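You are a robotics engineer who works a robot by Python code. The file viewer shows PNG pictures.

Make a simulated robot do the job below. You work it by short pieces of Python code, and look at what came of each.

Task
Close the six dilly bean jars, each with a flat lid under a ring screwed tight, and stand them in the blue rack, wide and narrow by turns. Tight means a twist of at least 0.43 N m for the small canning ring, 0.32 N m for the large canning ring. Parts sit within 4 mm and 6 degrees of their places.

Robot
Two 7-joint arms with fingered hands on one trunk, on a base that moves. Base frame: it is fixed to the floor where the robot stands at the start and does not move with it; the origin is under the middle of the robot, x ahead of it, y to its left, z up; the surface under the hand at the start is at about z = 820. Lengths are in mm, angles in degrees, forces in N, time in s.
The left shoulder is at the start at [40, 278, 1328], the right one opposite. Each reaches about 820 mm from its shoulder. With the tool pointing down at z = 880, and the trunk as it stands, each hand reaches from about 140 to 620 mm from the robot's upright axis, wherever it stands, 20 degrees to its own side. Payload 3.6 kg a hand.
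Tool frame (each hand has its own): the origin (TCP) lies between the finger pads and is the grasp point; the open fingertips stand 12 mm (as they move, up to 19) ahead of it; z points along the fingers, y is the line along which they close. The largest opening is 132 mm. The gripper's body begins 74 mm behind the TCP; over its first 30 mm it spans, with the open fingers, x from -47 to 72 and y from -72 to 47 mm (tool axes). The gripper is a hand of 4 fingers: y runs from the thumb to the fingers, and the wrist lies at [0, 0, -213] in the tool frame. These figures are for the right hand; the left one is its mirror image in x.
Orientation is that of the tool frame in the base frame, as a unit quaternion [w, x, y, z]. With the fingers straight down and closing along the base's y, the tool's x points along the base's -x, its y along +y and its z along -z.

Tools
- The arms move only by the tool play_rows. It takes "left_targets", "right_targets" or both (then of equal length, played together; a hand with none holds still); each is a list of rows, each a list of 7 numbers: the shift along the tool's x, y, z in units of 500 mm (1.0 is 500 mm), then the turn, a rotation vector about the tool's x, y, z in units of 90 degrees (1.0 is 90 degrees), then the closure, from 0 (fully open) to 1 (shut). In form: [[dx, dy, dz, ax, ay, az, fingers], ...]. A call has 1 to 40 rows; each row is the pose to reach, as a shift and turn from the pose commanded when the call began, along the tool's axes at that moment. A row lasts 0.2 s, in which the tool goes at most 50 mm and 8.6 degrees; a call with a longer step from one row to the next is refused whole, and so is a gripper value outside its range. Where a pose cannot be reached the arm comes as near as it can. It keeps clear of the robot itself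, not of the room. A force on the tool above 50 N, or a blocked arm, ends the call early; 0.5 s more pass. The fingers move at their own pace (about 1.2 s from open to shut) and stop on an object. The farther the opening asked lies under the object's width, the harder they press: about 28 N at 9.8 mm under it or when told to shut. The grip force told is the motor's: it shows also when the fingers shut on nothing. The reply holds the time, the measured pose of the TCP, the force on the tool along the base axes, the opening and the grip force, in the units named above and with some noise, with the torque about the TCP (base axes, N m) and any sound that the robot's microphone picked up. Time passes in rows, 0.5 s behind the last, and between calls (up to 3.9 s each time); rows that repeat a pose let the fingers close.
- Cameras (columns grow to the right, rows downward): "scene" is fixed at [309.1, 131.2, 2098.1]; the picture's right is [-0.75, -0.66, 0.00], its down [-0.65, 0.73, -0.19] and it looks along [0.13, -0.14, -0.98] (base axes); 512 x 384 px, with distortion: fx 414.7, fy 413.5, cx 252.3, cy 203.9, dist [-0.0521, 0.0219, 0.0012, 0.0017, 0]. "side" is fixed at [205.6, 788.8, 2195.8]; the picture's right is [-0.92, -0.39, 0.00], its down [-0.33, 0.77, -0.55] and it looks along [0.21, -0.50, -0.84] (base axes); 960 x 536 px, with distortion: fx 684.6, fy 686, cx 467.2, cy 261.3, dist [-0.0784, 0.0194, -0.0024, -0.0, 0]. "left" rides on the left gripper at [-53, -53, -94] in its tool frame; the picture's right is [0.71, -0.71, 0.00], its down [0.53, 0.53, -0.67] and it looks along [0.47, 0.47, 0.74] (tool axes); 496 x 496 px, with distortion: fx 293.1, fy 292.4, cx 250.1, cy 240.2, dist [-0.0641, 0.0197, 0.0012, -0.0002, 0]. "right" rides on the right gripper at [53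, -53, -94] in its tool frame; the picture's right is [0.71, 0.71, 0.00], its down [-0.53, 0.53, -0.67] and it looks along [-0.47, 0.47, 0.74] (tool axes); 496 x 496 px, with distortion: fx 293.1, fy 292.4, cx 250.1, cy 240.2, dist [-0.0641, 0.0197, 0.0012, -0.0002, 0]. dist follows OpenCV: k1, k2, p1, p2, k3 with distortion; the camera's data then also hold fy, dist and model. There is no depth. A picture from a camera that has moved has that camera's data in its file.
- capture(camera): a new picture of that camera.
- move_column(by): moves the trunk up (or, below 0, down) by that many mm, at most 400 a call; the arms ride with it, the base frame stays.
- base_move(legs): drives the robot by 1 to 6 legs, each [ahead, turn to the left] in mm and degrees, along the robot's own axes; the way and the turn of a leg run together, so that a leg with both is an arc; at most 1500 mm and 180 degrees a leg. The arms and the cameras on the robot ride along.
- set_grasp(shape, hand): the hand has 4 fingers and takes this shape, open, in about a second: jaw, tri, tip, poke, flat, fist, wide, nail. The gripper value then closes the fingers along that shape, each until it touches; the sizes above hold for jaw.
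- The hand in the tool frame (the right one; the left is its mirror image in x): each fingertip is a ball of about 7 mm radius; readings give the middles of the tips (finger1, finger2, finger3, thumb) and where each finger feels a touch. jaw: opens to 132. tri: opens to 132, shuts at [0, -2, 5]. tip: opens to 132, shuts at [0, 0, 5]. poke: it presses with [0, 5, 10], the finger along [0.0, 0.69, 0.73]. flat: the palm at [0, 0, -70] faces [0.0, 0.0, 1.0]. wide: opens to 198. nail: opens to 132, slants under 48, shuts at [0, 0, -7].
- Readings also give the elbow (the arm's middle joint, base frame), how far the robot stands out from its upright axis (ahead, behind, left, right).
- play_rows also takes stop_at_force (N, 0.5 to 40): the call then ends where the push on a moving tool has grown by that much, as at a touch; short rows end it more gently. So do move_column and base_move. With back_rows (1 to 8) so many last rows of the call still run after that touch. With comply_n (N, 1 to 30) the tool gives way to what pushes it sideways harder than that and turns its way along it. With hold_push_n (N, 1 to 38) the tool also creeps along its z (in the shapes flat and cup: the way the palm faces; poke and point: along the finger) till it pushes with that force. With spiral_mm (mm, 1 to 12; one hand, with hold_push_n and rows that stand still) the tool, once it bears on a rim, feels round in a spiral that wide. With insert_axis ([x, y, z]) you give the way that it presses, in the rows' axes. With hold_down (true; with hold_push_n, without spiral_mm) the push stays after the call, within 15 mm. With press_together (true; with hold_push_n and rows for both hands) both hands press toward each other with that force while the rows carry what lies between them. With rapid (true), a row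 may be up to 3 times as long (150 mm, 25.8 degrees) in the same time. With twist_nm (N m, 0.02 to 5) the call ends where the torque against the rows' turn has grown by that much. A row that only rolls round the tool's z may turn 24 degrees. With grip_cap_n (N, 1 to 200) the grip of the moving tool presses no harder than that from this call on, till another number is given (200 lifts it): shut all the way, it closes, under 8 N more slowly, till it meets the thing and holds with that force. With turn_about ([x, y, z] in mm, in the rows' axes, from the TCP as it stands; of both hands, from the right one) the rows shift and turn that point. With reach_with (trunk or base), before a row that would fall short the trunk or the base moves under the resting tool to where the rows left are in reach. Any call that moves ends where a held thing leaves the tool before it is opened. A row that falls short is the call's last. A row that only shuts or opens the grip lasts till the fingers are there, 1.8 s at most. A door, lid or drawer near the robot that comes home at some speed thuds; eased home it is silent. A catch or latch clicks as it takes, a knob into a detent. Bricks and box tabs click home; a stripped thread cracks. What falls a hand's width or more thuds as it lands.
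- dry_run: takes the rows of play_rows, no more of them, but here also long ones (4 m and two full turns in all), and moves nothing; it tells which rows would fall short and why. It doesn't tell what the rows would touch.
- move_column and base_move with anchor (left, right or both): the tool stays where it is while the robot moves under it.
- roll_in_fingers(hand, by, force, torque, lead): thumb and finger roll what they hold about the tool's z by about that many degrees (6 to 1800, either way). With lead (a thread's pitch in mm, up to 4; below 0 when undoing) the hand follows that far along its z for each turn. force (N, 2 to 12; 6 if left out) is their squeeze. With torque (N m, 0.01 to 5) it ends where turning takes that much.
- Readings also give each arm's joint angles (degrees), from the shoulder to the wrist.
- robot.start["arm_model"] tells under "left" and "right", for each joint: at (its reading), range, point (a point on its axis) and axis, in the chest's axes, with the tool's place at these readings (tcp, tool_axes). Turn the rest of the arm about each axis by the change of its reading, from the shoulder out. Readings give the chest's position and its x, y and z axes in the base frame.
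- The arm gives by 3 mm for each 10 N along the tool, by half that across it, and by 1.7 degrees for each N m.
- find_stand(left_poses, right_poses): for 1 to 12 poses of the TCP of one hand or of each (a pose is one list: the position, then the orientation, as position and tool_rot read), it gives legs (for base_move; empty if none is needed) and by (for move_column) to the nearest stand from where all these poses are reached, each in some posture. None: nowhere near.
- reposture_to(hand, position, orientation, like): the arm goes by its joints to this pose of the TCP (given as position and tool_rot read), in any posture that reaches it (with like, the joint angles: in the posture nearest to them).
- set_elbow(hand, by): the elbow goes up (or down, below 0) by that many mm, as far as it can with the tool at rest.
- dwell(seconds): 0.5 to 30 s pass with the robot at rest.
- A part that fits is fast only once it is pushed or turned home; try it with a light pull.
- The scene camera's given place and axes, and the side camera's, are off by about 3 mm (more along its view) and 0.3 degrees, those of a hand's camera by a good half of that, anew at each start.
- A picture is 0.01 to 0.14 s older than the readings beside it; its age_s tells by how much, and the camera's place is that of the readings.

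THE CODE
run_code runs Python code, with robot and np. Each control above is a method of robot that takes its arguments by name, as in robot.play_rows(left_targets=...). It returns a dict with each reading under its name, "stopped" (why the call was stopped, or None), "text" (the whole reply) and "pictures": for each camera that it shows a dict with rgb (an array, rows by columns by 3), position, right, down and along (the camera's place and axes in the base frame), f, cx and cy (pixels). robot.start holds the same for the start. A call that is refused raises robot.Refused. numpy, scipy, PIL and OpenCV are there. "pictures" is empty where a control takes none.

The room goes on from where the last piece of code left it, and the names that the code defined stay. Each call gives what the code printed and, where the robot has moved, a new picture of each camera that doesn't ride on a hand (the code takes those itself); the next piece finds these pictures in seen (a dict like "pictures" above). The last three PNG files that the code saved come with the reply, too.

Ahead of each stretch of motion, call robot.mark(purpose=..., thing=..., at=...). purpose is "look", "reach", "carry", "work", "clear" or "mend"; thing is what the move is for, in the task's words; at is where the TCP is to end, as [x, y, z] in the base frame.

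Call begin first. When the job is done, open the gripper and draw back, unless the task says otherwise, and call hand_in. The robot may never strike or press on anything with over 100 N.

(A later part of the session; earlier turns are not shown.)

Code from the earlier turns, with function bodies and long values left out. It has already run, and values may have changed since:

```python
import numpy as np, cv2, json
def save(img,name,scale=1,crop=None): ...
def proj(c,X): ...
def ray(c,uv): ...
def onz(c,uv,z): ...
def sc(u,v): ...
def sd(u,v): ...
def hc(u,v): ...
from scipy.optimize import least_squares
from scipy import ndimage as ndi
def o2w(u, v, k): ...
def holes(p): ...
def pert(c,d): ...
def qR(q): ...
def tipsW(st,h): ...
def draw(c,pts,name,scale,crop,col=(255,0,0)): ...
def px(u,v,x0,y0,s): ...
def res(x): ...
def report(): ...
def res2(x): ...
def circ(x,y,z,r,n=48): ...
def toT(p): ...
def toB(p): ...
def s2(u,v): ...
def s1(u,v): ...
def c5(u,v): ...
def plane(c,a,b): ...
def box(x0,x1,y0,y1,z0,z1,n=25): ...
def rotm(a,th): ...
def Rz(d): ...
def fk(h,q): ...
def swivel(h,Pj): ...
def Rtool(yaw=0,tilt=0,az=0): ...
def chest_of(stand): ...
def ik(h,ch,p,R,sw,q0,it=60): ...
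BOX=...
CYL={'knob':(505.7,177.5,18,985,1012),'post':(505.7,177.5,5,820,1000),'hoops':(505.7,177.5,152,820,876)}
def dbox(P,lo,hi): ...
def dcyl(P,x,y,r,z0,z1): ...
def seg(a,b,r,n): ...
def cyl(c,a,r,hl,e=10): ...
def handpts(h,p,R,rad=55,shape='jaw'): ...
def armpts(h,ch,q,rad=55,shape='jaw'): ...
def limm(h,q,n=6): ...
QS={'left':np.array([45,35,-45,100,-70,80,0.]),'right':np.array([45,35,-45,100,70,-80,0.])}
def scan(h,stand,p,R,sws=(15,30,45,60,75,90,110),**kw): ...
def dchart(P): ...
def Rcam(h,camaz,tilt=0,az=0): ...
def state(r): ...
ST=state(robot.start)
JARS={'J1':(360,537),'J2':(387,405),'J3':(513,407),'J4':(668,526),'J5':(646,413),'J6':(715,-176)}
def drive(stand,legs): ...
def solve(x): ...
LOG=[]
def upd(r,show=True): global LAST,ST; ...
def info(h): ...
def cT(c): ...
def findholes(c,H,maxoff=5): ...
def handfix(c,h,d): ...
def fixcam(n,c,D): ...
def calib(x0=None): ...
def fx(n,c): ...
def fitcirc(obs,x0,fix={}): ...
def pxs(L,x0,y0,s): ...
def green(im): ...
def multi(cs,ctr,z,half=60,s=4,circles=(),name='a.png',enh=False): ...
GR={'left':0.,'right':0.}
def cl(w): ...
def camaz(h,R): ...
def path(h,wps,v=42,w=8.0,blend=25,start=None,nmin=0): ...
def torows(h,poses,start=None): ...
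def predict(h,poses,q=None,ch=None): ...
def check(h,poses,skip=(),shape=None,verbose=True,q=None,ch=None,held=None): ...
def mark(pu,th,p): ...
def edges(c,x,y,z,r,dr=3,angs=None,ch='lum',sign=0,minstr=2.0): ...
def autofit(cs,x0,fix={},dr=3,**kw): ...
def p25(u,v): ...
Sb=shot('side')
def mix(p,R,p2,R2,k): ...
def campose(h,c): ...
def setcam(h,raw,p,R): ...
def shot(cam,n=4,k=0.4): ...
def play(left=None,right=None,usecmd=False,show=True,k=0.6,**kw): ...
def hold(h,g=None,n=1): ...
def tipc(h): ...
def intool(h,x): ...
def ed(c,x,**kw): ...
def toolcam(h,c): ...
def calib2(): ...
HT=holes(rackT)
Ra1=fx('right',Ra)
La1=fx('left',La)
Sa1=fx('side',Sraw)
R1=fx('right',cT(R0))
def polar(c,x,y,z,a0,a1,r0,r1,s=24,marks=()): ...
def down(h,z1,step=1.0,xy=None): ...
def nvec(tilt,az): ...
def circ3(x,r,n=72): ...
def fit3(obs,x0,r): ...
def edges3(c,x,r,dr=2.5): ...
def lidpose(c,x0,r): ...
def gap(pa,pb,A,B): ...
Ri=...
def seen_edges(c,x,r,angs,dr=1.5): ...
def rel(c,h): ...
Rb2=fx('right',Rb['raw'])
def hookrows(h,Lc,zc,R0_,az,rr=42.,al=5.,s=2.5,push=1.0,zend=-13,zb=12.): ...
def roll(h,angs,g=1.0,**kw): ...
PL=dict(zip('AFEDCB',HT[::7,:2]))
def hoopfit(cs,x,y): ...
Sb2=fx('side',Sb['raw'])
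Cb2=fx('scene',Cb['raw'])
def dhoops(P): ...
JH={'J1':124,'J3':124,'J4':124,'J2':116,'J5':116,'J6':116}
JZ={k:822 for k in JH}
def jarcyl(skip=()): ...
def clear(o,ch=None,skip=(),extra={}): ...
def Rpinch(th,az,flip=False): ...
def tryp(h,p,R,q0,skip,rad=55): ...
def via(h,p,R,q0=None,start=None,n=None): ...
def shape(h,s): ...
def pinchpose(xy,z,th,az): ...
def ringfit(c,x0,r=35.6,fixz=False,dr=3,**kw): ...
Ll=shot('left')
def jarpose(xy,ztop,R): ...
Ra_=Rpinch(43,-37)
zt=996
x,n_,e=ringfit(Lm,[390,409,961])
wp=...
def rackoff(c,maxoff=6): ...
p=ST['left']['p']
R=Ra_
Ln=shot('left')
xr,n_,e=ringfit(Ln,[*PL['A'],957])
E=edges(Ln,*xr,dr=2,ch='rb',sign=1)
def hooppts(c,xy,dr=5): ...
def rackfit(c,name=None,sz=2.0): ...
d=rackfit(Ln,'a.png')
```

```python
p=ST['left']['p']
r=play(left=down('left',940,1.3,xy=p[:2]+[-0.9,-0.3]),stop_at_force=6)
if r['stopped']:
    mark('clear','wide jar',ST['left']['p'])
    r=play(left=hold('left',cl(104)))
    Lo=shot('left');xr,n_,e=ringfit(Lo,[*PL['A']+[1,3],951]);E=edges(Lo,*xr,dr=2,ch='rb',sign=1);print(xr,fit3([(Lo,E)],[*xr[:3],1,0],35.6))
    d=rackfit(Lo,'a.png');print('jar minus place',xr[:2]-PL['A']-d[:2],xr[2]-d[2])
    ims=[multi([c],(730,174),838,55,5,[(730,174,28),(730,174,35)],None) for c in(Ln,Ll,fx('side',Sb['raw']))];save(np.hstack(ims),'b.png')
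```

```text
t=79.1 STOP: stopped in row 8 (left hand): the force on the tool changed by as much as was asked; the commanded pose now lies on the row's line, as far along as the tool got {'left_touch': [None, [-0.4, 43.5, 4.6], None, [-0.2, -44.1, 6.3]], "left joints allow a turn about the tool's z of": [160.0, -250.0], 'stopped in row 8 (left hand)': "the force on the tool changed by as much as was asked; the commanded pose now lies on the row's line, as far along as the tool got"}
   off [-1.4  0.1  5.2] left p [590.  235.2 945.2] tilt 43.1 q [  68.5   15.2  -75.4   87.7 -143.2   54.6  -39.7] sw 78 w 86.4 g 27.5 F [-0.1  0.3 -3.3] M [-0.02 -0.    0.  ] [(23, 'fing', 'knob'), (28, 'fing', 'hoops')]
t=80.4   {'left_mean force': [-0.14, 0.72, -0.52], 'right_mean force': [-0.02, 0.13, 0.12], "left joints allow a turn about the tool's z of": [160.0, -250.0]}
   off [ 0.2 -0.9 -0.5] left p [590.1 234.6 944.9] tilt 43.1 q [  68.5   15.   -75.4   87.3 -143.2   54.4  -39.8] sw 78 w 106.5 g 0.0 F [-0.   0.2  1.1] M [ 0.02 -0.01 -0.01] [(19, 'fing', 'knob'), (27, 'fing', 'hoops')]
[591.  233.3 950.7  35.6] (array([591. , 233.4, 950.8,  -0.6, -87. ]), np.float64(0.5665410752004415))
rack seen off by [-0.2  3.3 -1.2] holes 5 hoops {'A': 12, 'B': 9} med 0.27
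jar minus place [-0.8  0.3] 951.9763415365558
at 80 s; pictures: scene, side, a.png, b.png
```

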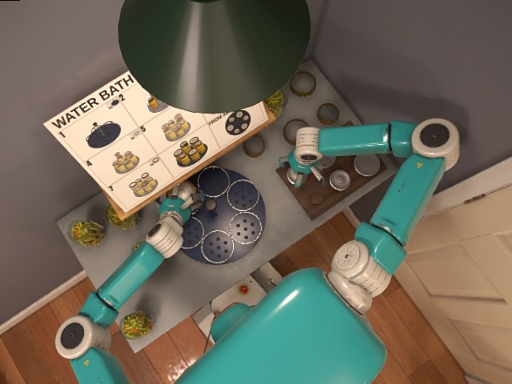

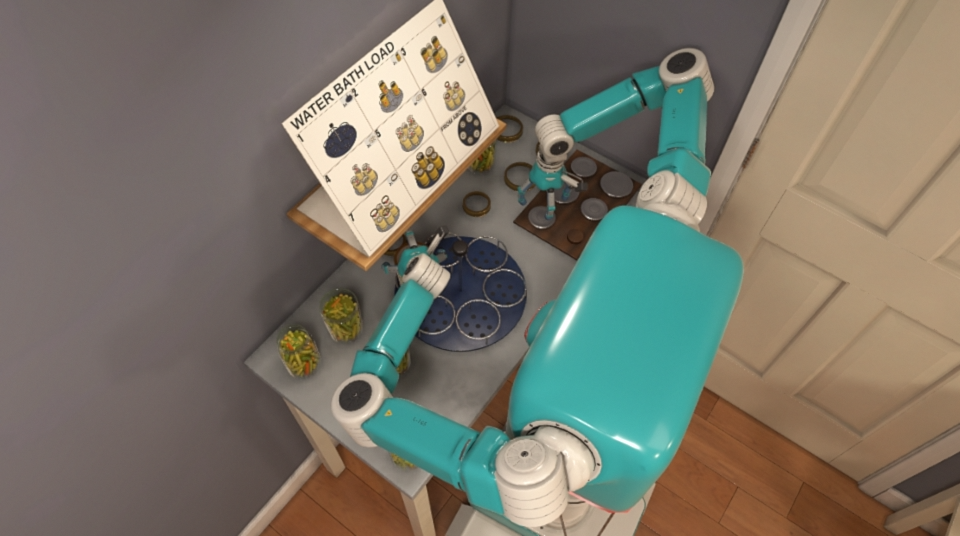

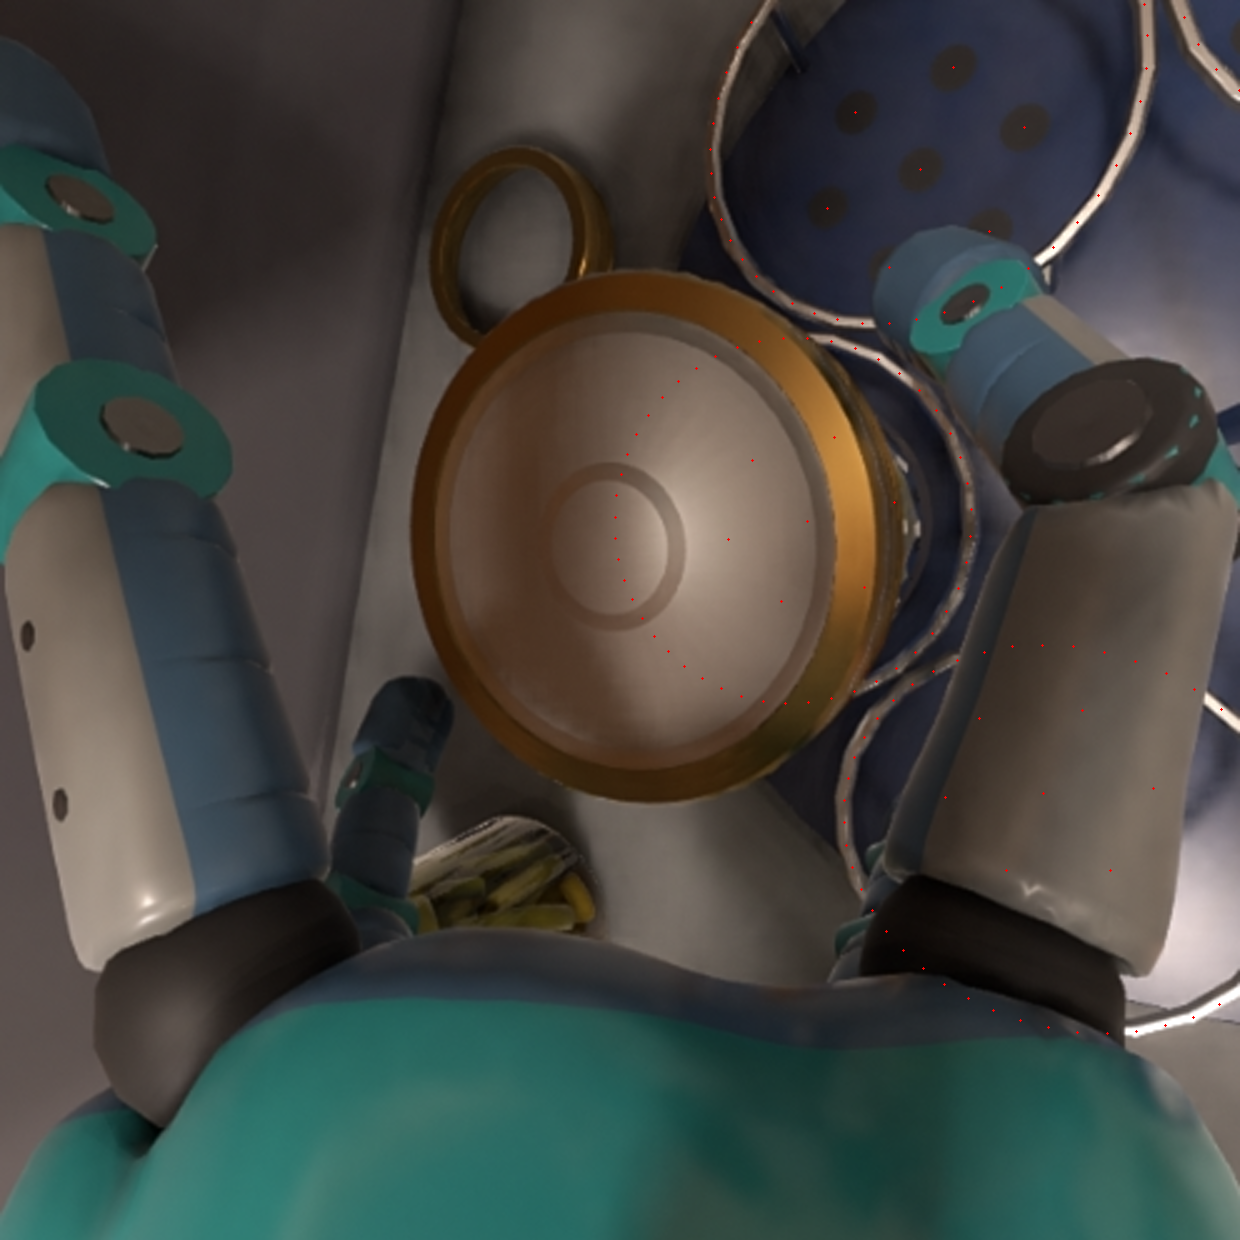

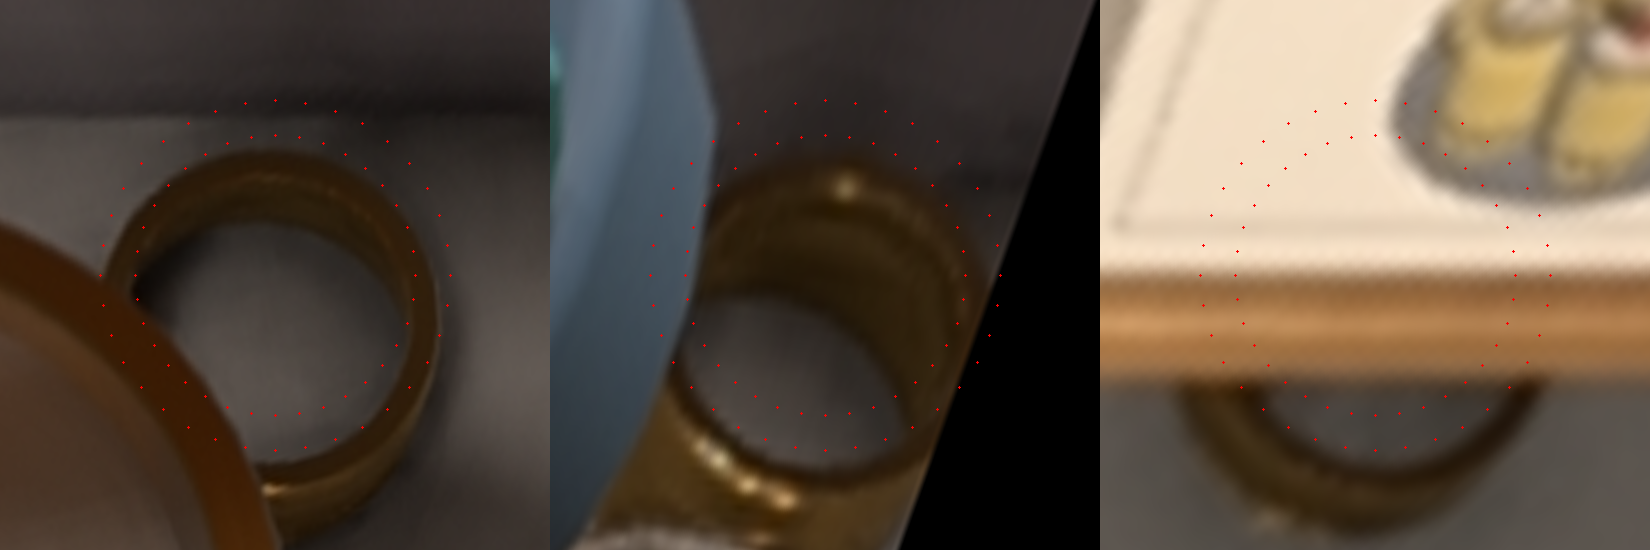

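```python
JARS['J2']=tuple(PL['A']);JZ['J2']=830
JARS['J3']=(513.5,411.0);JARS['J1']=(358.5,544.5)
RING={'back':(720.3,172.5),'S624':(624,-46),'S586':(586,-310),'L589':(589,-188),'corner':(716,-303)}
def handpts(h,p,R,rad=55,shape='jaw'):
    sx=1 if h=='right' else -1;o={}
    def W(L): L=np.array(L,float);return np.c_[p+L[:,:3]@R.T,L[:,3]]
    o['body']=W(np.vstack([cyl(np.array([0,0,-88.]),np.array([0,0,1.]),46,18),seg([0,0,-110],[0,0,-180],36,5)]))
    o['cam']=W(np.vstack([seg([25*sx,-25,-125],[58*sx,-58,-103],10,3),[[57*sx,-57,-102,19]]]))
    F=[]
    for i,d in enumerate(([1,0],[0,1],[-1,0],[0,-1])):
        d=np.array(d,float);idle=shape=='tip' and i%2==0;r,z=(np.interp(rad,[47,50,73],[75,85,94]),np.interp(rad,[47,50,73],[4,0,-7])) if idle else (rad,5)
        mid=[*(d*(0.45*r+32)),-27 if not idle else -35]
        F+=[seg([*(d*33),-72],mid,9,4),seg(mid,[*(d*r),z],7.2,4)]
    o['fing']=W(np.vstack(F));return o
def chdz(dz,dphi=0,dn=0,dt=0):
    n,t,phi,z0=ST['stand'];c,Rc=ST['ch'];o=np.array([n,t,0]);return (o+Rz(dphi)@(c-o)+[dn,dt,dz],Rz(dphi)@Rc)
def lower(h,dz,q=None,pose=None):
    p,R=pose or (ST[h]['p'],ST[h]['R']);return predict(h,[(p-[0,0,k],R,0) for k in np.linspace(0,dz,12)],q=q)[-1][0]
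def gp(h,wps,start,g0,**kw):
    g=GR[h];GR[h]=g0;P_=path(h,wps,start=start,**kw);GR[h]=g;return P_
def rollposes(p,R,a,g): return [(p,Rz(-x)@R,g) for x in np.linspace(0,a,int(abs(a)/12)+2)[1:]]
for dz in(-120,):
    ch=chdz(dz);q=lower('right',dz);print(q,swivel('right',fk('right',q)[2]));s0=(ST['right']['p'],ST['right']['R']);g=cl(64)
    for nm,W in(('J3',JARS['J3']),('W2',(388,405))):
        print('---',nm)
        P1=gp('right',[([455,0,985],Rcam('right',-172),None),([420,120,1005],Rcam('right',-165),None),([415,230,1005],Rcam('right',-160),None),([W[0]-15,W[1]-40,1005],Rcam('right',-155),None),([*W,952],Rcam('right',-155),None)],s0,g)
        b=check('right',P1,q=q,ch=ch,skip=('J3',))
        P2=rollposes(P1[-1][0],P1[-1][1],-190,g);b=check('right',P2,q=b[-1][0],ch=ch,skip=('J3',))
        P3=rollposes(P2[-1][0],P2[-1][1],310,g);b=check('right',P3,q=b[-1][0],ch=ch,skip=('J3',))
    for sw in(40,55,70,85,100):
        q2,ok=ik('right',ch,[*RING['back'],836],Rcam('right',-90),sw,QS['right']);print(sw,ok,q2,[(round(a),b_,c) for a,b_,c in clear(armpts('right',ch,q2,49),ch,skip=('table',),extra=jarcyl())[:4]])
```

```text
[ 49.1 103.  -55.9 127.   96.6 -74.6   1.4] 106.30358555839709
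--- J3
right 16 rows; end q [ 93.9   9.4 -68.4  68.6  89.4 -94.2  15.4] sw 87 lim 9 err 0.000 [(25, ('fing', 'knob'), 8), (25, ('wrist', 'shelf'), 15), (27, ('fore0', 'shelf'), 15), (28, ('fore', 'shelf'), 15), (29, ('body', 'shelf'), 14)]
right 16 rows; end q [ 100.9   14.1  -80.3   71.7  100.7  -84.7 -171. ] sw 102 lim 1 err 0.081 [(20, ('wrist', 'shelf'), 15), (22, ('body', 'shelf'), 15), (27, ('fore0', 'shelf'), 0), (28, ('fore', 'shelf'), 0), (33, ('wrist', 'chart'), 15)]
right 26 rows; end q [ 119.9   10.2 -108.6   68.7  132.3  -66.4  124.9] sw 138 lim 9 err 0.000 [(25, ('wrist', 'shelf'), 0), (30, ('body', 'shelf'), 21), (30, ('fore', 'shelf'), 0), (38, ('cam', 'shelf'), 4), (41, ('fore0', 'shelf'), 0)]
--- W2
right 15 rows; end q [ 94.3   9.8 -69.   94.   91.7 -93.4  40.6] sw 89 lim 9 err 0.000 [(28, ('cam', 'head'), 11), (30, ('fing', 'knob'), 8), (34, ('elbow', 'shelf'), 9), (41, ('elbow', 'chart'), 9), (42, ('upper', 'shelf'), 9)]
right 16 rows; end q [  93.4    9.5  -68.    94.    90.8  -94.5 -149.3] sw 87 lim 20 err 0.000 [(52, ('cam', 'head'), 0), (52, ('fing', 'J1'), 9), (57, ('upper', 'shelf'), 15), (59, ('elbow', 'shelf'), 15), (61, ('fore0', 'shelf'), 15)]
right 26 rows; end q [ 95.3  10.3 -70.   94.1  92.7 -92.2 160.6] sw 90 lim 11 err 0.000 [(49, ('cam', 'head'), 15), (51, ('fing', 'J1'), 20), (57, ('upper', 'shelf'), 0), (58, ('elbow', 'shelf'), 25), (61, ('fore0', 'shelf'), 0)]
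40 True [  66.7   15.5  -25.8   42.6   40.1  -99.2 -103.9] [(13, 'wrist', 'wallB'), (14, 'fing', 'wallB'), (15, 'body', 'wallB'), (24, 'fing', 'plate')]
55 True [  69.4   20.   -39.9   42.8   54.5  -95.  -100. ] [(13, 'wrist', 'wallB'), (14, 'fing', 'wallB'), (15, 'body', 'wallB'), (24, 'fing', 'plate')]
70 True [ 73.1  23.6 -54.2  43.1  68.4 -90.  -97.2] [(12, 'wrist', 'wallB'), (14, 'fing', 'wallB'), (15, 'body', 'wallB'), (17, 'fore0', 'shelf')]
85 True [ 77.6  26.2 -68.9  43.2  82.2 -84.3 -95.7] [(-2, 'fore0', 'shelf'), (8, 'fore', 'shelf'), (12, 'wrist', 'wallB'), (13, 'fore0', 'chart')]
100 True [ 82.6  27.5 -83.8  43.3  95.9 -78.5 -95.6] [(-22, 'fore0', 'shelf'), (-12, 'fore', 'shelf'), (-7, 'fore0', 'chart'), (3, 'fore', 'chart')]
at 80 s; pictures: none, as the robot has not moved
```

```python
def onn(c,uv,n):
    d=ray(c,uv);o=c['position'];return o+d*((n-o[0])/d[:,:1])
ims=[]
for c in(Ra1,R1):
    P_=[[571,t,z] for t in np.arange(-75,380,4) for z in(1114,1134)]
    ims.append(draw(c,np.array(P_),None,7,(0,310,70,420)))
save(np.hstack(ims),'a.png')
for c,nm in((Sb2,'side'),(Cb2,'scene')):
    ims=draw(c,np.array([[571,t,z] for t in np.arange(-75,381,6) for z in(1114,1134)]+[[n,t,z] for n in np.arange(571,780,6) for t in(380,-75) for z in(1114,1134)]),'b.png' if nm=='side' else None,5,(275,105,515,280))
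x=autofit([Ri],[467.8,-103.1,841,33.5],{2:841},ch='rb',sign=1);print('S1',x,ST['right']['p'])
print('S624',autofit([Ri,Rb2],[624,-46,838.5,28.3],{2:838.5},ch='rb',sign=1,angs=np.arange(120,260,6)))
o=[(La1,pxs([(675,478),(500,402),(432,220),(850,385),(912,200)],135,0,6)),(Ra1,pxs([(660,878),(770,840),(808,765),(560,850)],170,185,7)),(Sa1,pxs([(285,862),(215,895),(360,885)],340,180,6))]
print('J3',fitcirc(o,[513,407,950,33])[0])
save(np.vstack([polar(La1,513.5,411,945,-180,180,24,40),polar(Ra1,513.5,411,945,-180,180,24,40)]),'c.png',1.5)
```

```text
S1 (array([ 467.8, -103.5,  841. ,   33.7]), [60], 0.2) [ 470.3 -104.1  912.3]
S624 (array([623.2, -45.8, 838.5,  28.3]), [12, 22], 0.2)
J3 [513.8 411.4 944.5  32.3]
at 80 s; pictures: a.png, b.png, c.png
```

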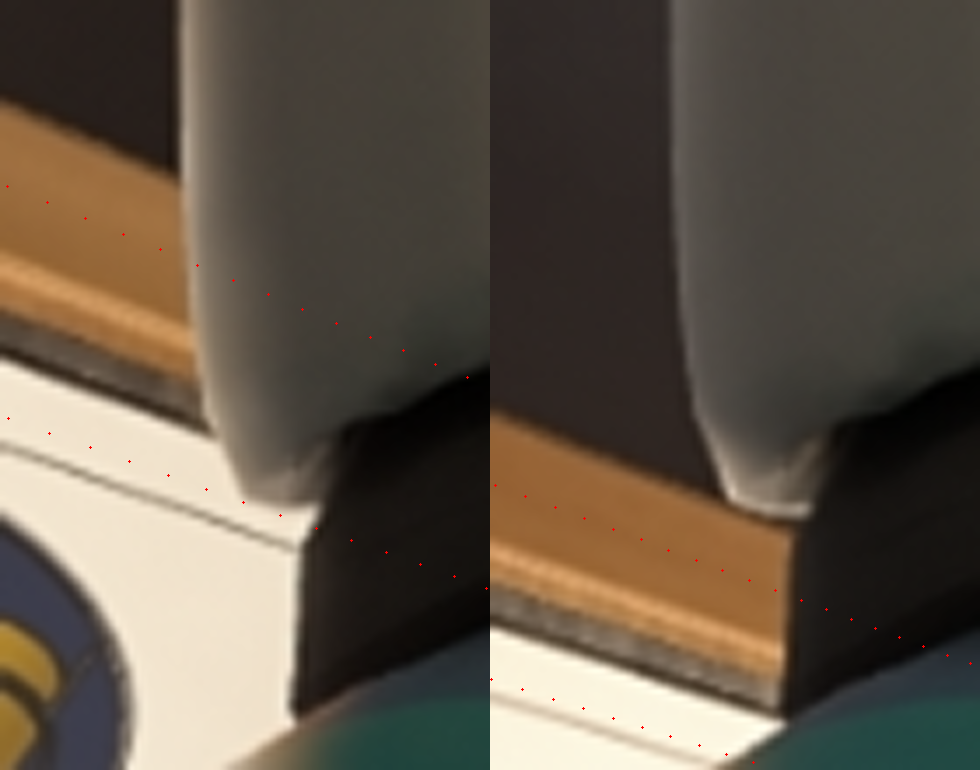

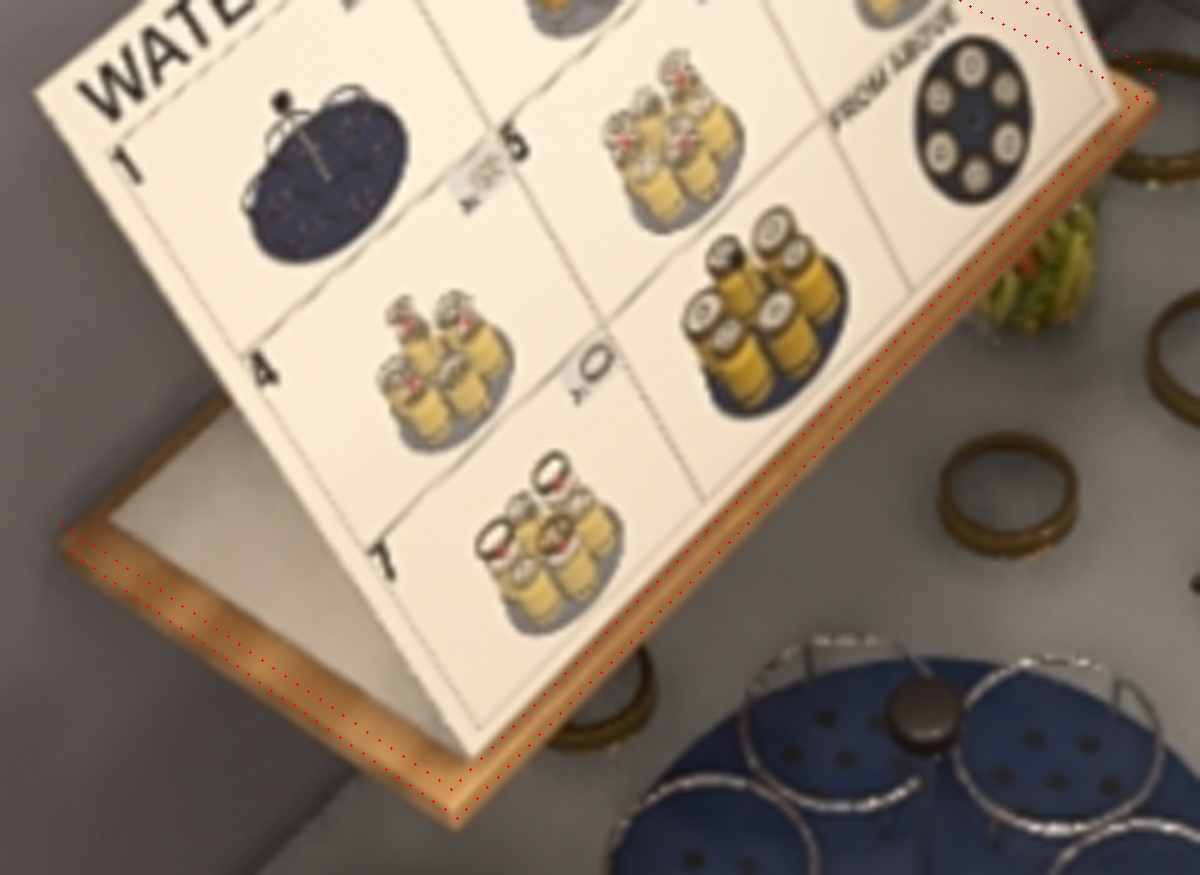

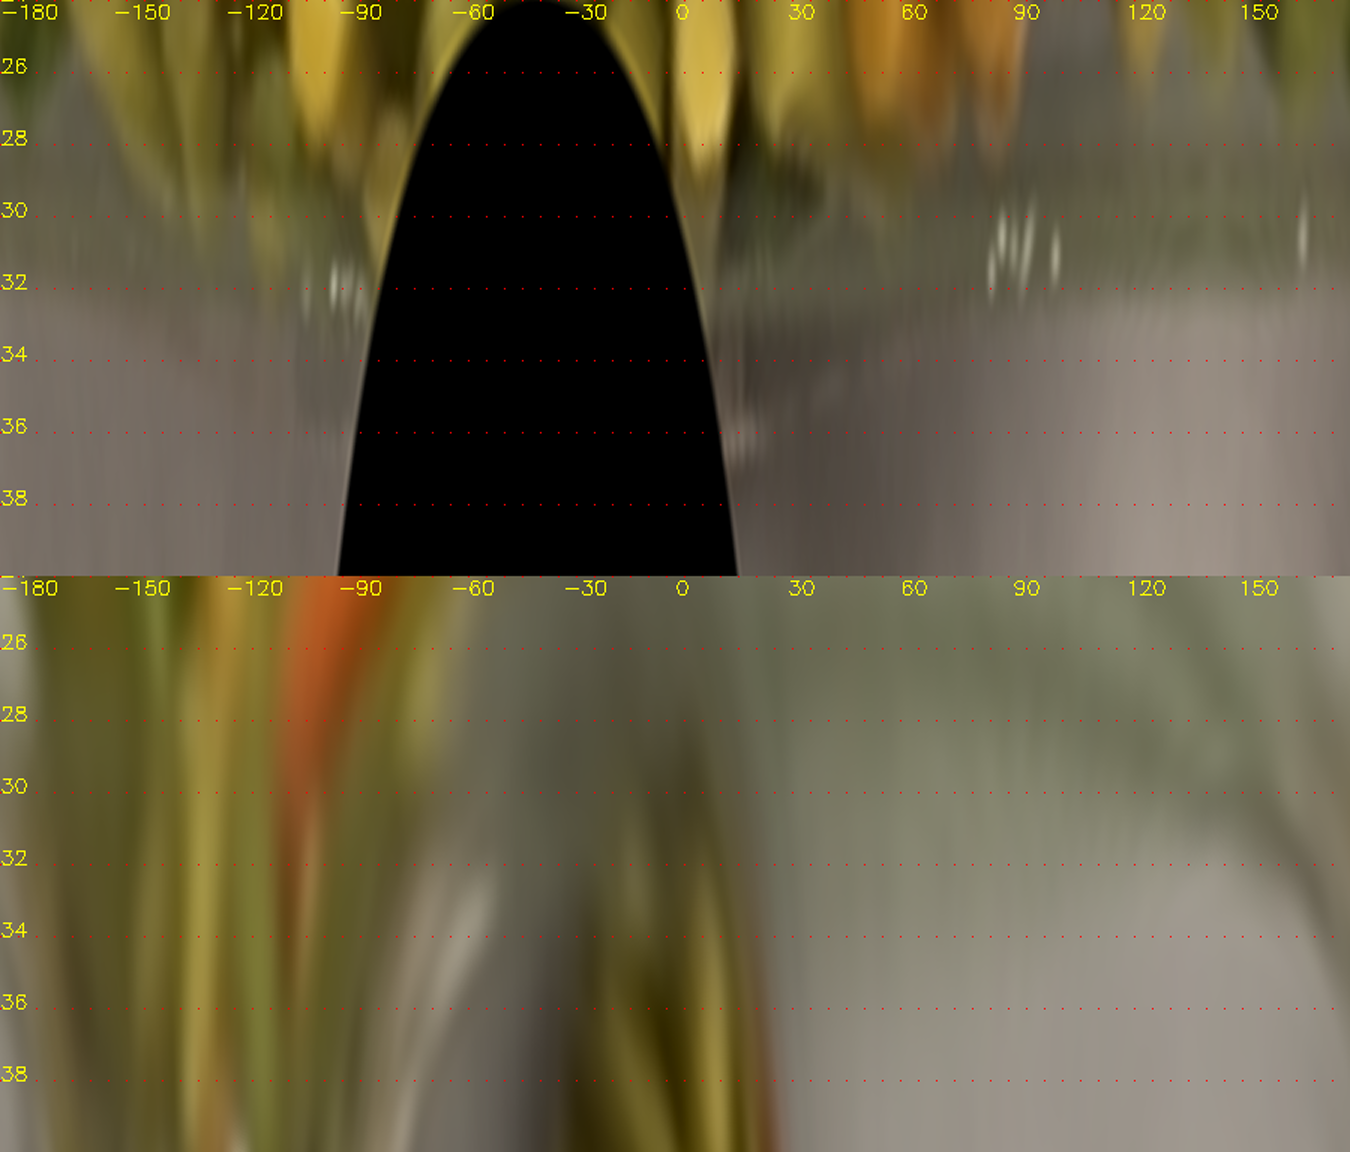

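```python
import inspect
BOX['shelf']=([570,-77,1105],[790,381,1128])
names=['upd','info','mark','cl','Rcam','Rtool','Rpinch','pinchpose','camaz','path','gp','hold','down','hookrows','rollposes','play','roll','shape','torows','predict','check','gap','ik','fk','swivel','scan','chdz','lower','drive','armpts','clear','jarcyl','shot','save','draw','circ','ortho','multi','polar','proj','onz','tri','px','pxs','edges','autofit','fitcirc','fit3','edges3','lidpose','ringfit','rackfit','HT','intool','tipc']
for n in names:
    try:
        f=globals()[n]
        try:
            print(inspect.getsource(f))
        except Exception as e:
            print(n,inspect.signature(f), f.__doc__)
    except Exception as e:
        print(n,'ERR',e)
print(BOX);print(CYL);print(JARS,JH,JZ);print(RING);print(PL)
```

```text
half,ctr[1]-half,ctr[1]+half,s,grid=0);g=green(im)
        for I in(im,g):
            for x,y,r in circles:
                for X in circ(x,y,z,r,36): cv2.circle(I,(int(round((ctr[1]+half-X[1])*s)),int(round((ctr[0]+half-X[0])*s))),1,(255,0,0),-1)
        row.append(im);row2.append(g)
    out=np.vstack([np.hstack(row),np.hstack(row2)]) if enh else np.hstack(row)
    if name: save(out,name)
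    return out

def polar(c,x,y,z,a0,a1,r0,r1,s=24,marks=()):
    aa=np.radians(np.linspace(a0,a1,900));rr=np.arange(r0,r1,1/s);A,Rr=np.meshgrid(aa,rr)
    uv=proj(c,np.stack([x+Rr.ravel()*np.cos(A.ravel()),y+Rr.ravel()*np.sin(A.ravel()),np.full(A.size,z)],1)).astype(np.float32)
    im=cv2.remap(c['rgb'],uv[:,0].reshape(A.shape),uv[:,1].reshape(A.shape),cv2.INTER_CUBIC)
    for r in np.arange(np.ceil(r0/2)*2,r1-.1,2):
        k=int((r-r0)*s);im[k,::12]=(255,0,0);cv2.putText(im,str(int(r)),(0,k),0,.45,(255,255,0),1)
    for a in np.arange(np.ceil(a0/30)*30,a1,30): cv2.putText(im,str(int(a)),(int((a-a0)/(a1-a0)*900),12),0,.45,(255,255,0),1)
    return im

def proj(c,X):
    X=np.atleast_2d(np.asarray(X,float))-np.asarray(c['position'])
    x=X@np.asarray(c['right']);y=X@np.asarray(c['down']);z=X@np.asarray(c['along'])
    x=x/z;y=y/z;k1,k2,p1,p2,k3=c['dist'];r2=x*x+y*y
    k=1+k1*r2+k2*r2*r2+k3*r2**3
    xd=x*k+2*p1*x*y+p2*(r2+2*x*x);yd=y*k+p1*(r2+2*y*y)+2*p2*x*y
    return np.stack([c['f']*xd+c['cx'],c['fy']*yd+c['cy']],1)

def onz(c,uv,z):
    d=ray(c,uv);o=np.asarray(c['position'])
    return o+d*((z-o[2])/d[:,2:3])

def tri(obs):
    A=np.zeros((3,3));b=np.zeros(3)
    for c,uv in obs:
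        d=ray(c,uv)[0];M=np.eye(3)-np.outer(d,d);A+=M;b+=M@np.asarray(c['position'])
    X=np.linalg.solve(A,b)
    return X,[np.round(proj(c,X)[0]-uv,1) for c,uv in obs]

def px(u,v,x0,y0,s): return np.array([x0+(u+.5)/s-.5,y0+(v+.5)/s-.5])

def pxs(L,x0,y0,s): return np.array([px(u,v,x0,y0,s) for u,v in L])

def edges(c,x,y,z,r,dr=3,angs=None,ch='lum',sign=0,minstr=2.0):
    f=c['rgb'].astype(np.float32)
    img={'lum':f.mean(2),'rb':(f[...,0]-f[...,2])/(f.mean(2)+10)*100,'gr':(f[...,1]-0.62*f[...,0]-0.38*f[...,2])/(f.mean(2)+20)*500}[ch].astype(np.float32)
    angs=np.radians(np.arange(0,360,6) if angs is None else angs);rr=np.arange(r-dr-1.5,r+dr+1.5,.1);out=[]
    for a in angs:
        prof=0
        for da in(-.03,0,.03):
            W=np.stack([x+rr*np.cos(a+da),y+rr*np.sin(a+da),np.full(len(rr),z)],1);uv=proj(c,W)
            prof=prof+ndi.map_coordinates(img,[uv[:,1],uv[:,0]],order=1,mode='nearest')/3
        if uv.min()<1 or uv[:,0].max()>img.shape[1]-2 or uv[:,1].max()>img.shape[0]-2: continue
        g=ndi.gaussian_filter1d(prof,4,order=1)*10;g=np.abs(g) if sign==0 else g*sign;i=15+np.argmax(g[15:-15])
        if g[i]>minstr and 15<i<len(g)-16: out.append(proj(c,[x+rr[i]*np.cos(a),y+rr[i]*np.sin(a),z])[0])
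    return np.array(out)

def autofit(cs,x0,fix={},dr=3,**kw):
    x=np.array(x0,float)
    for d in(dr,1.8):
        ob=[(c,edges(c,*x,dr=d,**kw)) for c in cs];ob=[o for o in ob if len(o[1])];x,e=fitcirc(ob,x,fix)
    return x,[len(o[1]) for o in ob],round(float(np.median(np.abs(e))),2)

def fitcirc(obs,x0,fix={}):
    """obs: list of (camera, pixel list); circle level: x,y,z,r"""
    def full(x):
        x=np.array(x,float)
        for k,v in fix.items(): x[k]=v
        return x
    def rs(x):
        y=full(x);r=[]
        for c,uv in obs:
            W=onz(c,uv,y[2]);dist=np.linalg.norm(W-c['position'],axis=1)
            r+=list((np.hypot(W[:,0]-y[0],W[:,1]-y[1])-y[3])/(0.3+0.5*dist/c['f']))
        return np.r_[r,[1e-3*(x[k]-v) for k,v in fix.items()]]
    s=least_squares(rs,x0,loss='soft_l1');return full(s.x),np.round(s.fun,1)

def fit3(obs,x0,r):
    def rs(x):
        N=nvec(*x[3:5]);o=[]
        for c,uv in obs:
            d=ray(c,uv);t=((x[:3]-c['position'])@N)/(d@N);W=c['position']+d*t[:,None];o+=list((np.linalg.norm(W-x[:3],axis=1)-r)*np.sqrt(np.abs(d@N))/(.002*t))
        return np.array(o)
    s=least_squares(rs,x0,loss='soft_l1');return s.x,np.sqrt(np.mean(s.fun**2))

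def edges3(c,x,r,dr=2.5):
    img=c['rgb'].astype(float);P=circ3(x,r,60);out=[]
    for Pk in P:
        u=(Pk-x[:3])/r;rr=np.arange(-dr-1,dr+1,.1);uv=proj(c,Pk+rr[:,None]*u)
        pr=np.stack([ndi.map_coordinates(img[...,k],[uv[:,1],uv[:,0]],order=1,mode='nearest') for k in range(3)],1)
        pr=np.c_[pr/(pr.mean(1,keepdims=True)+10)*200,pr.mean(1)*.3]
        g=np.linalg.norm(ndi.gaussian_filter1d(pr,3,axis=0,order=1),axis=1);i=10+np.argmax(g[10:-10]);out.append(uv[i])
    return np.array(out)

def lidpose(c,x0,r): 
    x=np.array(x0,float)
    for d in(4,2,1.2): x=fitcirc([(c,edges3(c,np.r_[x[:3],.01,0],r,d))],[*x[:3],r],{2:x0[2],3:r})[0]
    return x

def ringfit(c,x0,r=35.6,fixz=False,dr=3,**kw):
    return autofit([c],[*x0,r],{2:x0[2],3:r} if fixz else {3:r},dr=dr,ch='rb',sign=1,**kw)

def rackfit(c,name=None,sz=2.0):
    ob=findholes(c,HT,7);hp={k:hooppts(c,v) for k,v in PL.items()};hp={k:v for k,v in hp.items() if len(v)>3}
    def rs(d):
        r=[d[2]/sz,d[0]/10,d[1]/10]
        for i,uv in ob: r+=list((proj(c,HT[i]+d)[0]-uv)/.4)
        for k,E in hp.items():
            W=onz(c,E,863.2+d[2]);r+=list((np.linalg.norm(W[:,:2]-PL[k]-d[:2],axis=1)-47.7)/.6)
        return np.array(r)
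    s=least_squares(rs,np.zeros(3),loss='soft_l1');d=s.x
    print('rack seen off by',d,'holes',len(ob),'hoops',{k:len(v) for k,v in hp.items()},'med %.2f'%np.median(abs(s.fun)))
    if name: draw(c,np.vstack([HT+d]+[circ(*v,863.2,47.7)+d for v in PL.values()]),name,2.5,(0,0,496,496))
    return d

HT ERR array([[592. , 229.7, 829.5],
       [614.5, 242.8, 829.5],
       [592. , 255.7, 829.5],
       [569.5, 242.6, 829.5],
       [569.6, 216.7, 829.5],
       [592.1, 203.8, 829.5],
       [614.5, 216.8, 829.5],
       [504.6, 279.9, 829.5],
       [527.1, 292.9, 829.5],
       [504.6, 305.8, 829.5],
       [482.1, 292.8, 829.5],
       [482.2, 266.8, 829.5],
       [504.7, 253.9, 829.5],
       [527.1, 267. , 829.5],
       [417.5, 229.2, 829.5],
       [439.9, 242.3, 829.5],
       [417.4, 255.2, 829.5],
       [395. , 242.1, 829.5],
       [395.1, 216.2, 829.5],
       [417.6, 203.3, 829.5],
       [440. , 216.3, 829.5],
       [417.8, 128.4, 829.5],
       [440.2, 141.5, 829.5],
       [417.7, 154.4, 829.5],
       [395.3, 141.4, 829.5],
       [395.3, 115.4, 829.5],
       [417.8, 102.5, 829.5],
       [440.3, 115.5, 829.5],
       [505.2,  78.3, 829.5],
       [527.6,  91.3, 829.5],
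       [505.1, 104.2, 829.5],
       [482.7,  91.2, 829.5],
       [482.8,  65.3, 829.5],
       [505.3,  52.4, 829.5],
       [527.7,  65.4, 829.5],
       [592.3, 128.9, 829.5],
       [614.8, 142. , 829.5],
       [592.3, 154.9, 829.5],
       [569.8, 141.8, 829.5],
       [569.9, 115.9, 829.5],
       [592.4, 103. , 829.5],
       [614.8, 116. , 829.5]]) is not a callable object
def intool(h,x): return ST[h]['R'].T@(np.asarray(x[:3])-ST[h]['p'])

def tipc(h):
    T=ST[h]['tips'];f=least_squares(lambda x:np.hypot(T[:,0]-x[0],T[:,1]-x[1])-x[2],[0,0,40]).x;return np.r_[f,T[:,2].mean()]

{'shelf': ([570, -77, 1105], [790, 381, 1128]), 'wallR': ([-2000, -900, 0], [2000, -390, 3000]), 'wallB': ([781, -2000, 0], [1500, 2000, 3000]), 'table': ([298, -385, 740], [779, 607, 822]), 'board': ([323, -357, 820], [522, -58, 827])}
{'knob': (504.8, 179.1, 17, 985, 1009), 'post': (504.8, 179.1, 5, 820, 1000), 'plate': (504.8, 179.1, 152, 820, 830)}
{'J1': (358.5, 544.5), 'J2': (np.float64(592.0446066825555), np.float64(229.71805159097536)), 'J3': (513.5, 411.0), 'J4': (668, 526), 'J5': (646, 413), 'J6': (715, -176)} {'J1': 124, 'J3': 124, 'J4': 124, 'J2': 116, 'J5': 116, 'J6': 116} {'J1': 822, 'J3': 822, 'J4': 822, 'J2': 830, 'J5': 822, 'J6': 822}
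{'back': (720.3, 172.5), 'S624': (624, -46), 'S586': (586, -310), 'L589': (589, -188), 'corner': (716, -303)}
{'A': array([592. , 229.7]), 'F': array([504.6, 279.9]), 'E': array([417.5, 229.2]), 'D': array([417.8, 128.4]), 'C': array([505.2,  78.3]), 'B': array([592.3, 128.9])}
at 80 s; pictures: none, as the robot has not moved
```

```python
print(ST)
print(GR)
c=shot('side');save(c['rgb'],'a.png',1.5)
c=shot('scene');save(c['rgb'],'b.png',2)
c=shot('left');save(c['rgb'],'c.png',1.5)
```

```text
(cs, ctr, z, half=60, s=4, circles=(), name='a.png', enh=False)
{'stand': (np.float64(90.1084980415586), np.float64(275.9301697544044), 8.15, -76.09999999999991), 'ch': (array([  93.1,  276.8, 1235.5]), array([[ 1. , -0.1,  0. ],
       [ 0.1,  1. ,  0. ],
       [-0. ,  0. ,  1. ]])), 'left': {'p': array([590.4, 234.3, 945.2]), 'R': array([[-0.6,  0.6,  0.5],
       [ 0.4,  0.8, -0.4],
       [-0.7, -0. , -0.7]]), 'q': array([  68.5,   15. ,  -75.4,   87.3, -143.2,   54.4,  -39.8]), 'w': 106.5, 'F': array([-0. ,  0.2,  1.1]), 'M': array([ 0., -0., -0.]), 'tips': array([[-89.7,  -0.1,  -4. ],
       [ -0.6,  58.9,   5.2],
       [ 92.6,  -0.2,  -6.6],
       [ -0.1, -57.9,   5.9]]), 'shape': 'tip', 'g': 0.0, 'pm': array([590.2, 234.3, 944.7]), 'Rm': array([[-0.6,  0.6,  0.5],
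       [ 0.4,  0.8, -0.4],
       [-0.7, -0. , -0.7]]), 'fused': True}, 'right': {'p': array([ 470.3, -104.1,  912.3]), 'R': array([[-0.7,  0.7,  0. ],
       [ 0.7,  0.7,  0. ],
       [-0. ,  0. , -1. ]]), 'q': array([ 39.2,  92.2, -64. , 122.2,  79.2, -64.1,   5.9]), 'w': 84.1, 'F': array([ 0.9, -0.3, -0.4]), 'M': array([ 0., -0.,  0.]), 'tips': array([[ 48.4,   0.3,   5.9],
       [  0.6,  48.3,   5.2],
       [-48.1,   0.1,   4.8],
       [ -0.2, -48.3,   6.1]]), 'shape': 'jaw', 'g': 0.1, 'pm': array([ 469.7, -103.9,  912.2]), 'Rm': array([[-0.7,  0.7,  0. ],
       [ 0.7,  0.7,  0. ],
       [-0. ,  0. , -1. ]])}}
{'left': 0.21212121212121215, 'right': 0.3636363636363636}
at 80 s; pictures: a.png, b.png, c.png
```

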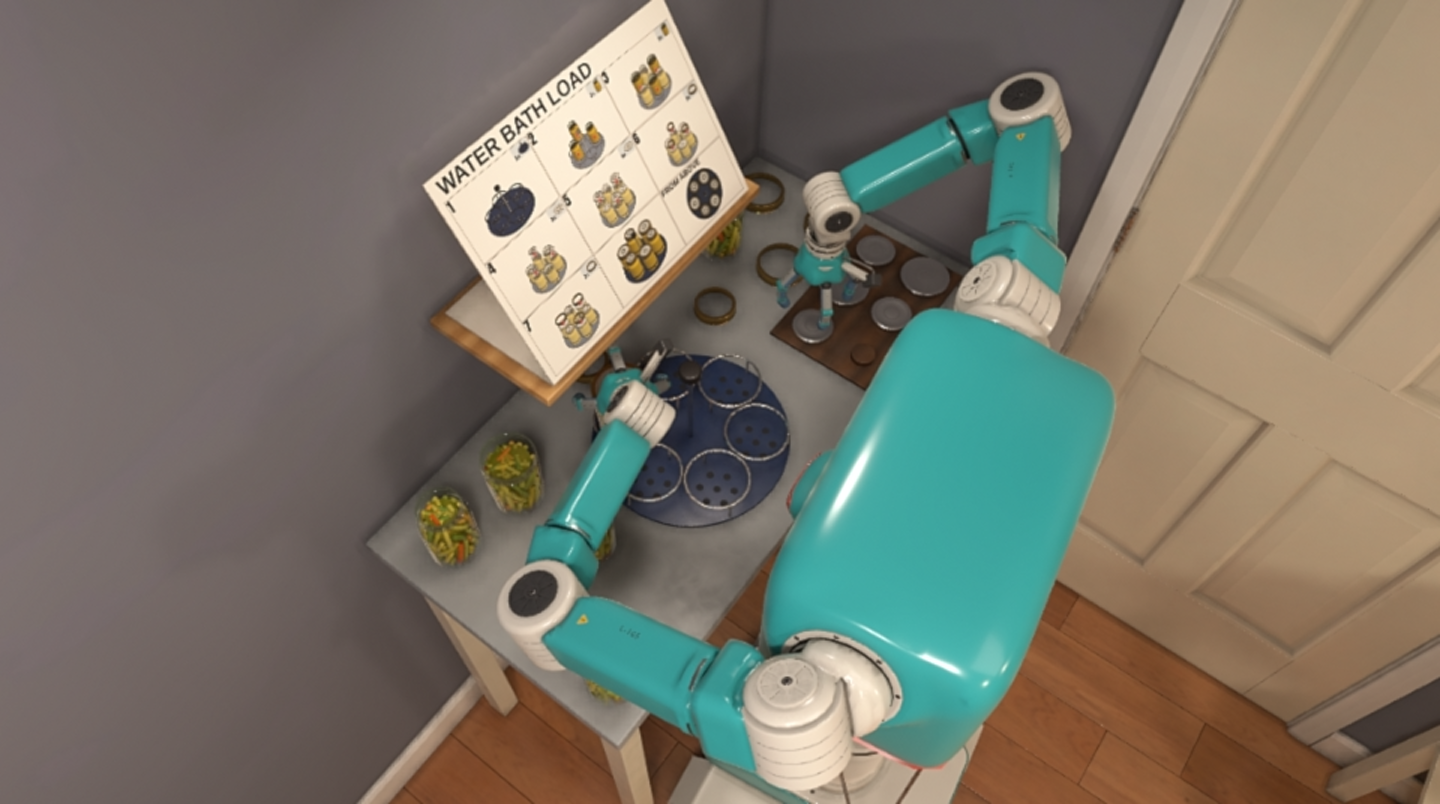

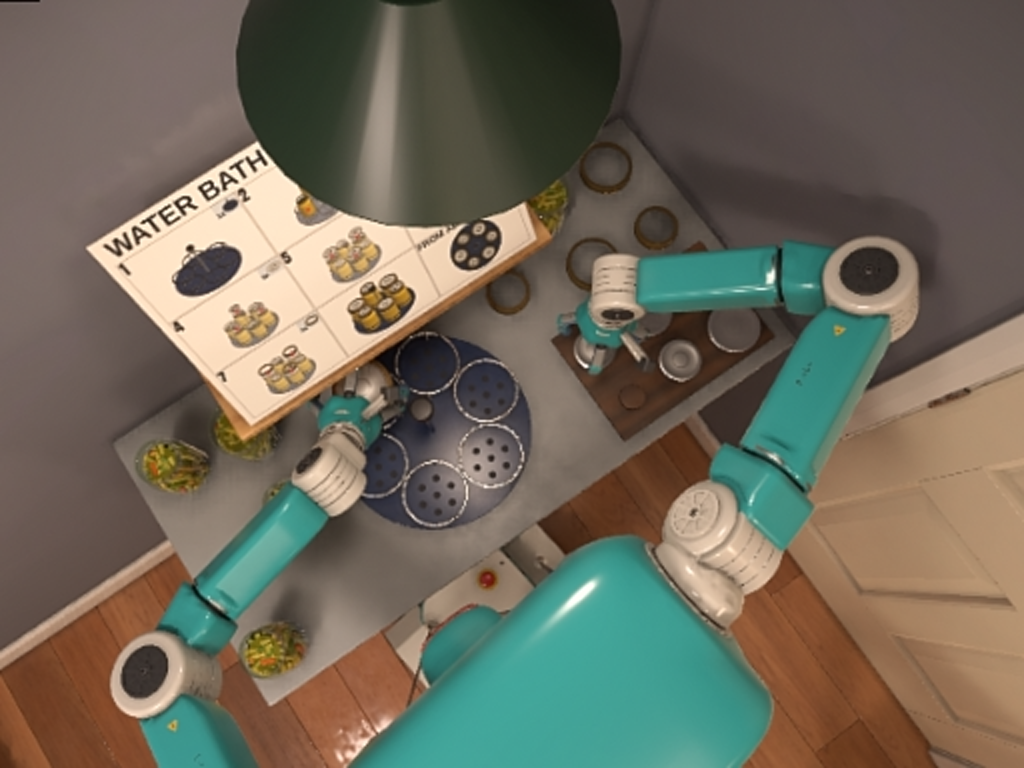

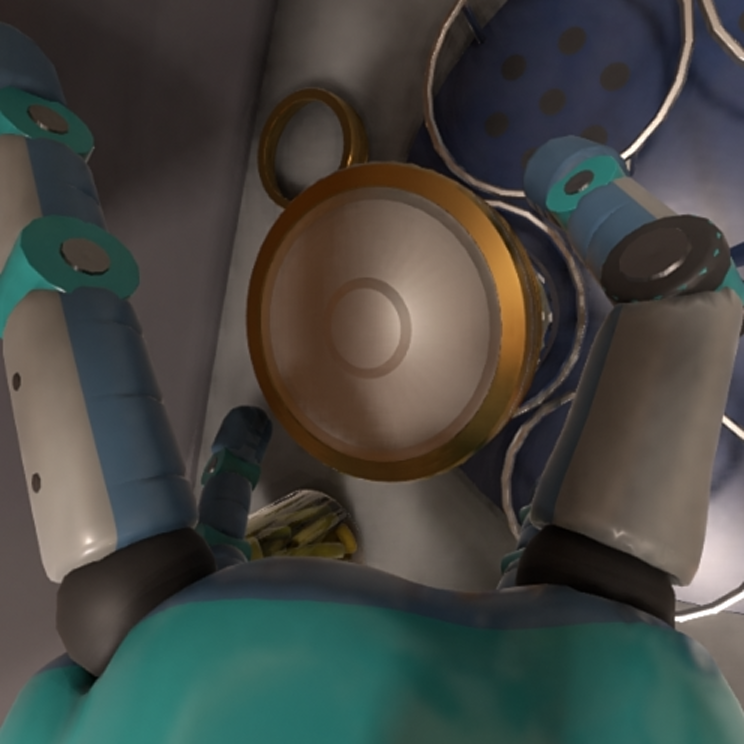

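```python
c=shot('right')
x,n_,e=autofit([c],[467.8,-103.5,841,33.7],{2:841},ch='rb',sign=1);print(x,n_,e)
x2,n_,e=autofit([c],[467.8,-103.5,841,33.7],{3:33.7},ch='rb',sign=1);print(x2,n_,e)
draw(c,circ(*x),'a.png',2,(0,0,496,496))
print(ST['right']['p'],tipc('right'))
for s in LOG[-40:]:
    print(s['left']['p'],np.round(s['left']['M'],2).tolist(),s['left']['F'],s['left']['w'])
```

```text
[ 468.6 -103.7  841.    33.6] [60] 0.1
[ 468.9 -103.7  840.4   33.7] [60] 0.1
[ 470.  -104.   912.3] [ 0.2  0.  48.3  5.5]
[ 478.2  436.2 1130.6] [0.0, 0.0, -0.02] [-0.5 -1.4 -0.8] 131.9
[ 478.2  435.3 1050.8] [0.0, -0.01, -0.02] [-0.7 -0.3 -0.3] 131.9
[488.6 541.5 959.9] [-0.01, 0.03, -0.03] [ 0.  -0.6 -0.1] 107.3
[492.4 538.8 834.7] [-0.03, -0.02, -0.03] [ 0.6 -0.   0.8] 99.3
[492.6 538.6 834.8] [0.02, -0.01, -0.02] [ 0.1 -0.2 -0.5] 100.0
[492.1 541.9 835.5] [-0.01, -0.02, -0.02] [-0.2 -0.7 -0.1] 80.6
[ 481.9  575.8 1000.6] [0.0, 0.02, -0.01] [-0.3 -0.5 -1.2] 80.1
[ 481.7  576.  1000.9] [-0.02, 0.0, 0.04] [-0.2  0.1 -0.9] 80.0
[ 481.8  575.9 1000.8] [-0.0, 0.02, 0.0] [ 0.1 -0.5 -1. ] 80.0
[ 481.7  576.1 1001. ] [0.02, 0.0, 0.01] [ 0.9 -0.6 -0.7] 80.0
[ 481.6  576.2 1001.1] [-0.03, -0.01, 0.02] [ 0.5 -0.3 -0.3] 80.1
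[ 481.5  576.3 1001.3] [-0.02, 0.01, 0.02] [-0.4  1.5  0.7] 80.1
[ 481.5  576.4 1001.3] [0.01, -0.02, -0.01] [0.3 0.1 0. ] 80.1
[387.6 412.7 983.4] [-0.0, 0.01, 0.0] [-0.8 -0.   0.6] 80.1
[388.3 410.3 962.1] [0.01, -0.01, -0.02] [0.8 0.7 0. ] 80.1
[388.2 409.9 954.5] [0.14, -0.04, 0.01] [0.5 0.5 2.7] 80.0
[388.9 411.3 952.2] [0.12, 0.05, -0.01] [0.4 0.2 3. ] 80.1
[388.2 410.8 960. ] [0.01, -0.02, 0.01] [0.1 0.5 1. ] 80.1
[389.4 411.1 944.8] [0.08, 0.04, 0.01] [ 0.5 -1.7  2.3] 80.0
[388.8 410.3 938.8] [0.03, 0.1, -0.05] [0.2 0.  3.9] 80.2
[391.1 408.6 937.6] [0.01, 0.03, 0.04] [-0.   2.1  7.6] 79.7
[391.2 408.9 936.6] [0.0, -0.02, -0.02] [-0.7 -1.2  0.3] 126.2
[388.5 410.5 936.5] [-0.04, -0.02, 0.03] [ 1.5 -0.2  0.1] 104.7
[387.3 413.1 938.6] [-0.0, 0.04, 0.0] [ 0.7  0.6 -0.2] 80.9
[388.4 411.9 956. ] [0.07, 0.01, 0.02] [-0.5  0.3 -7.7] 86.1
[388.4 411.8 955.7] [-0.0, 0.02, -0.02] [ 0.7  0.5 -6.2] 86.1
[589.8 231.4 989.8] [0.03, -0.0, -0.01] [-0.6  0.7 -7.7] 86.1
[592.2 235.3 950.4] [0.02, 0.03, -0.01] [-0.6 -0.1 -7. ] 86.1
[590.  235.2 945.2] [-0.02, -0.0, 0.0] [-0.1  0.3 -3.3] 86.4
[590.4 234.3 945.2] [0.02, -0.01, -0.01] [-0.   0.2  1.1] 106.5
at 80 s; pictures: a.png
```

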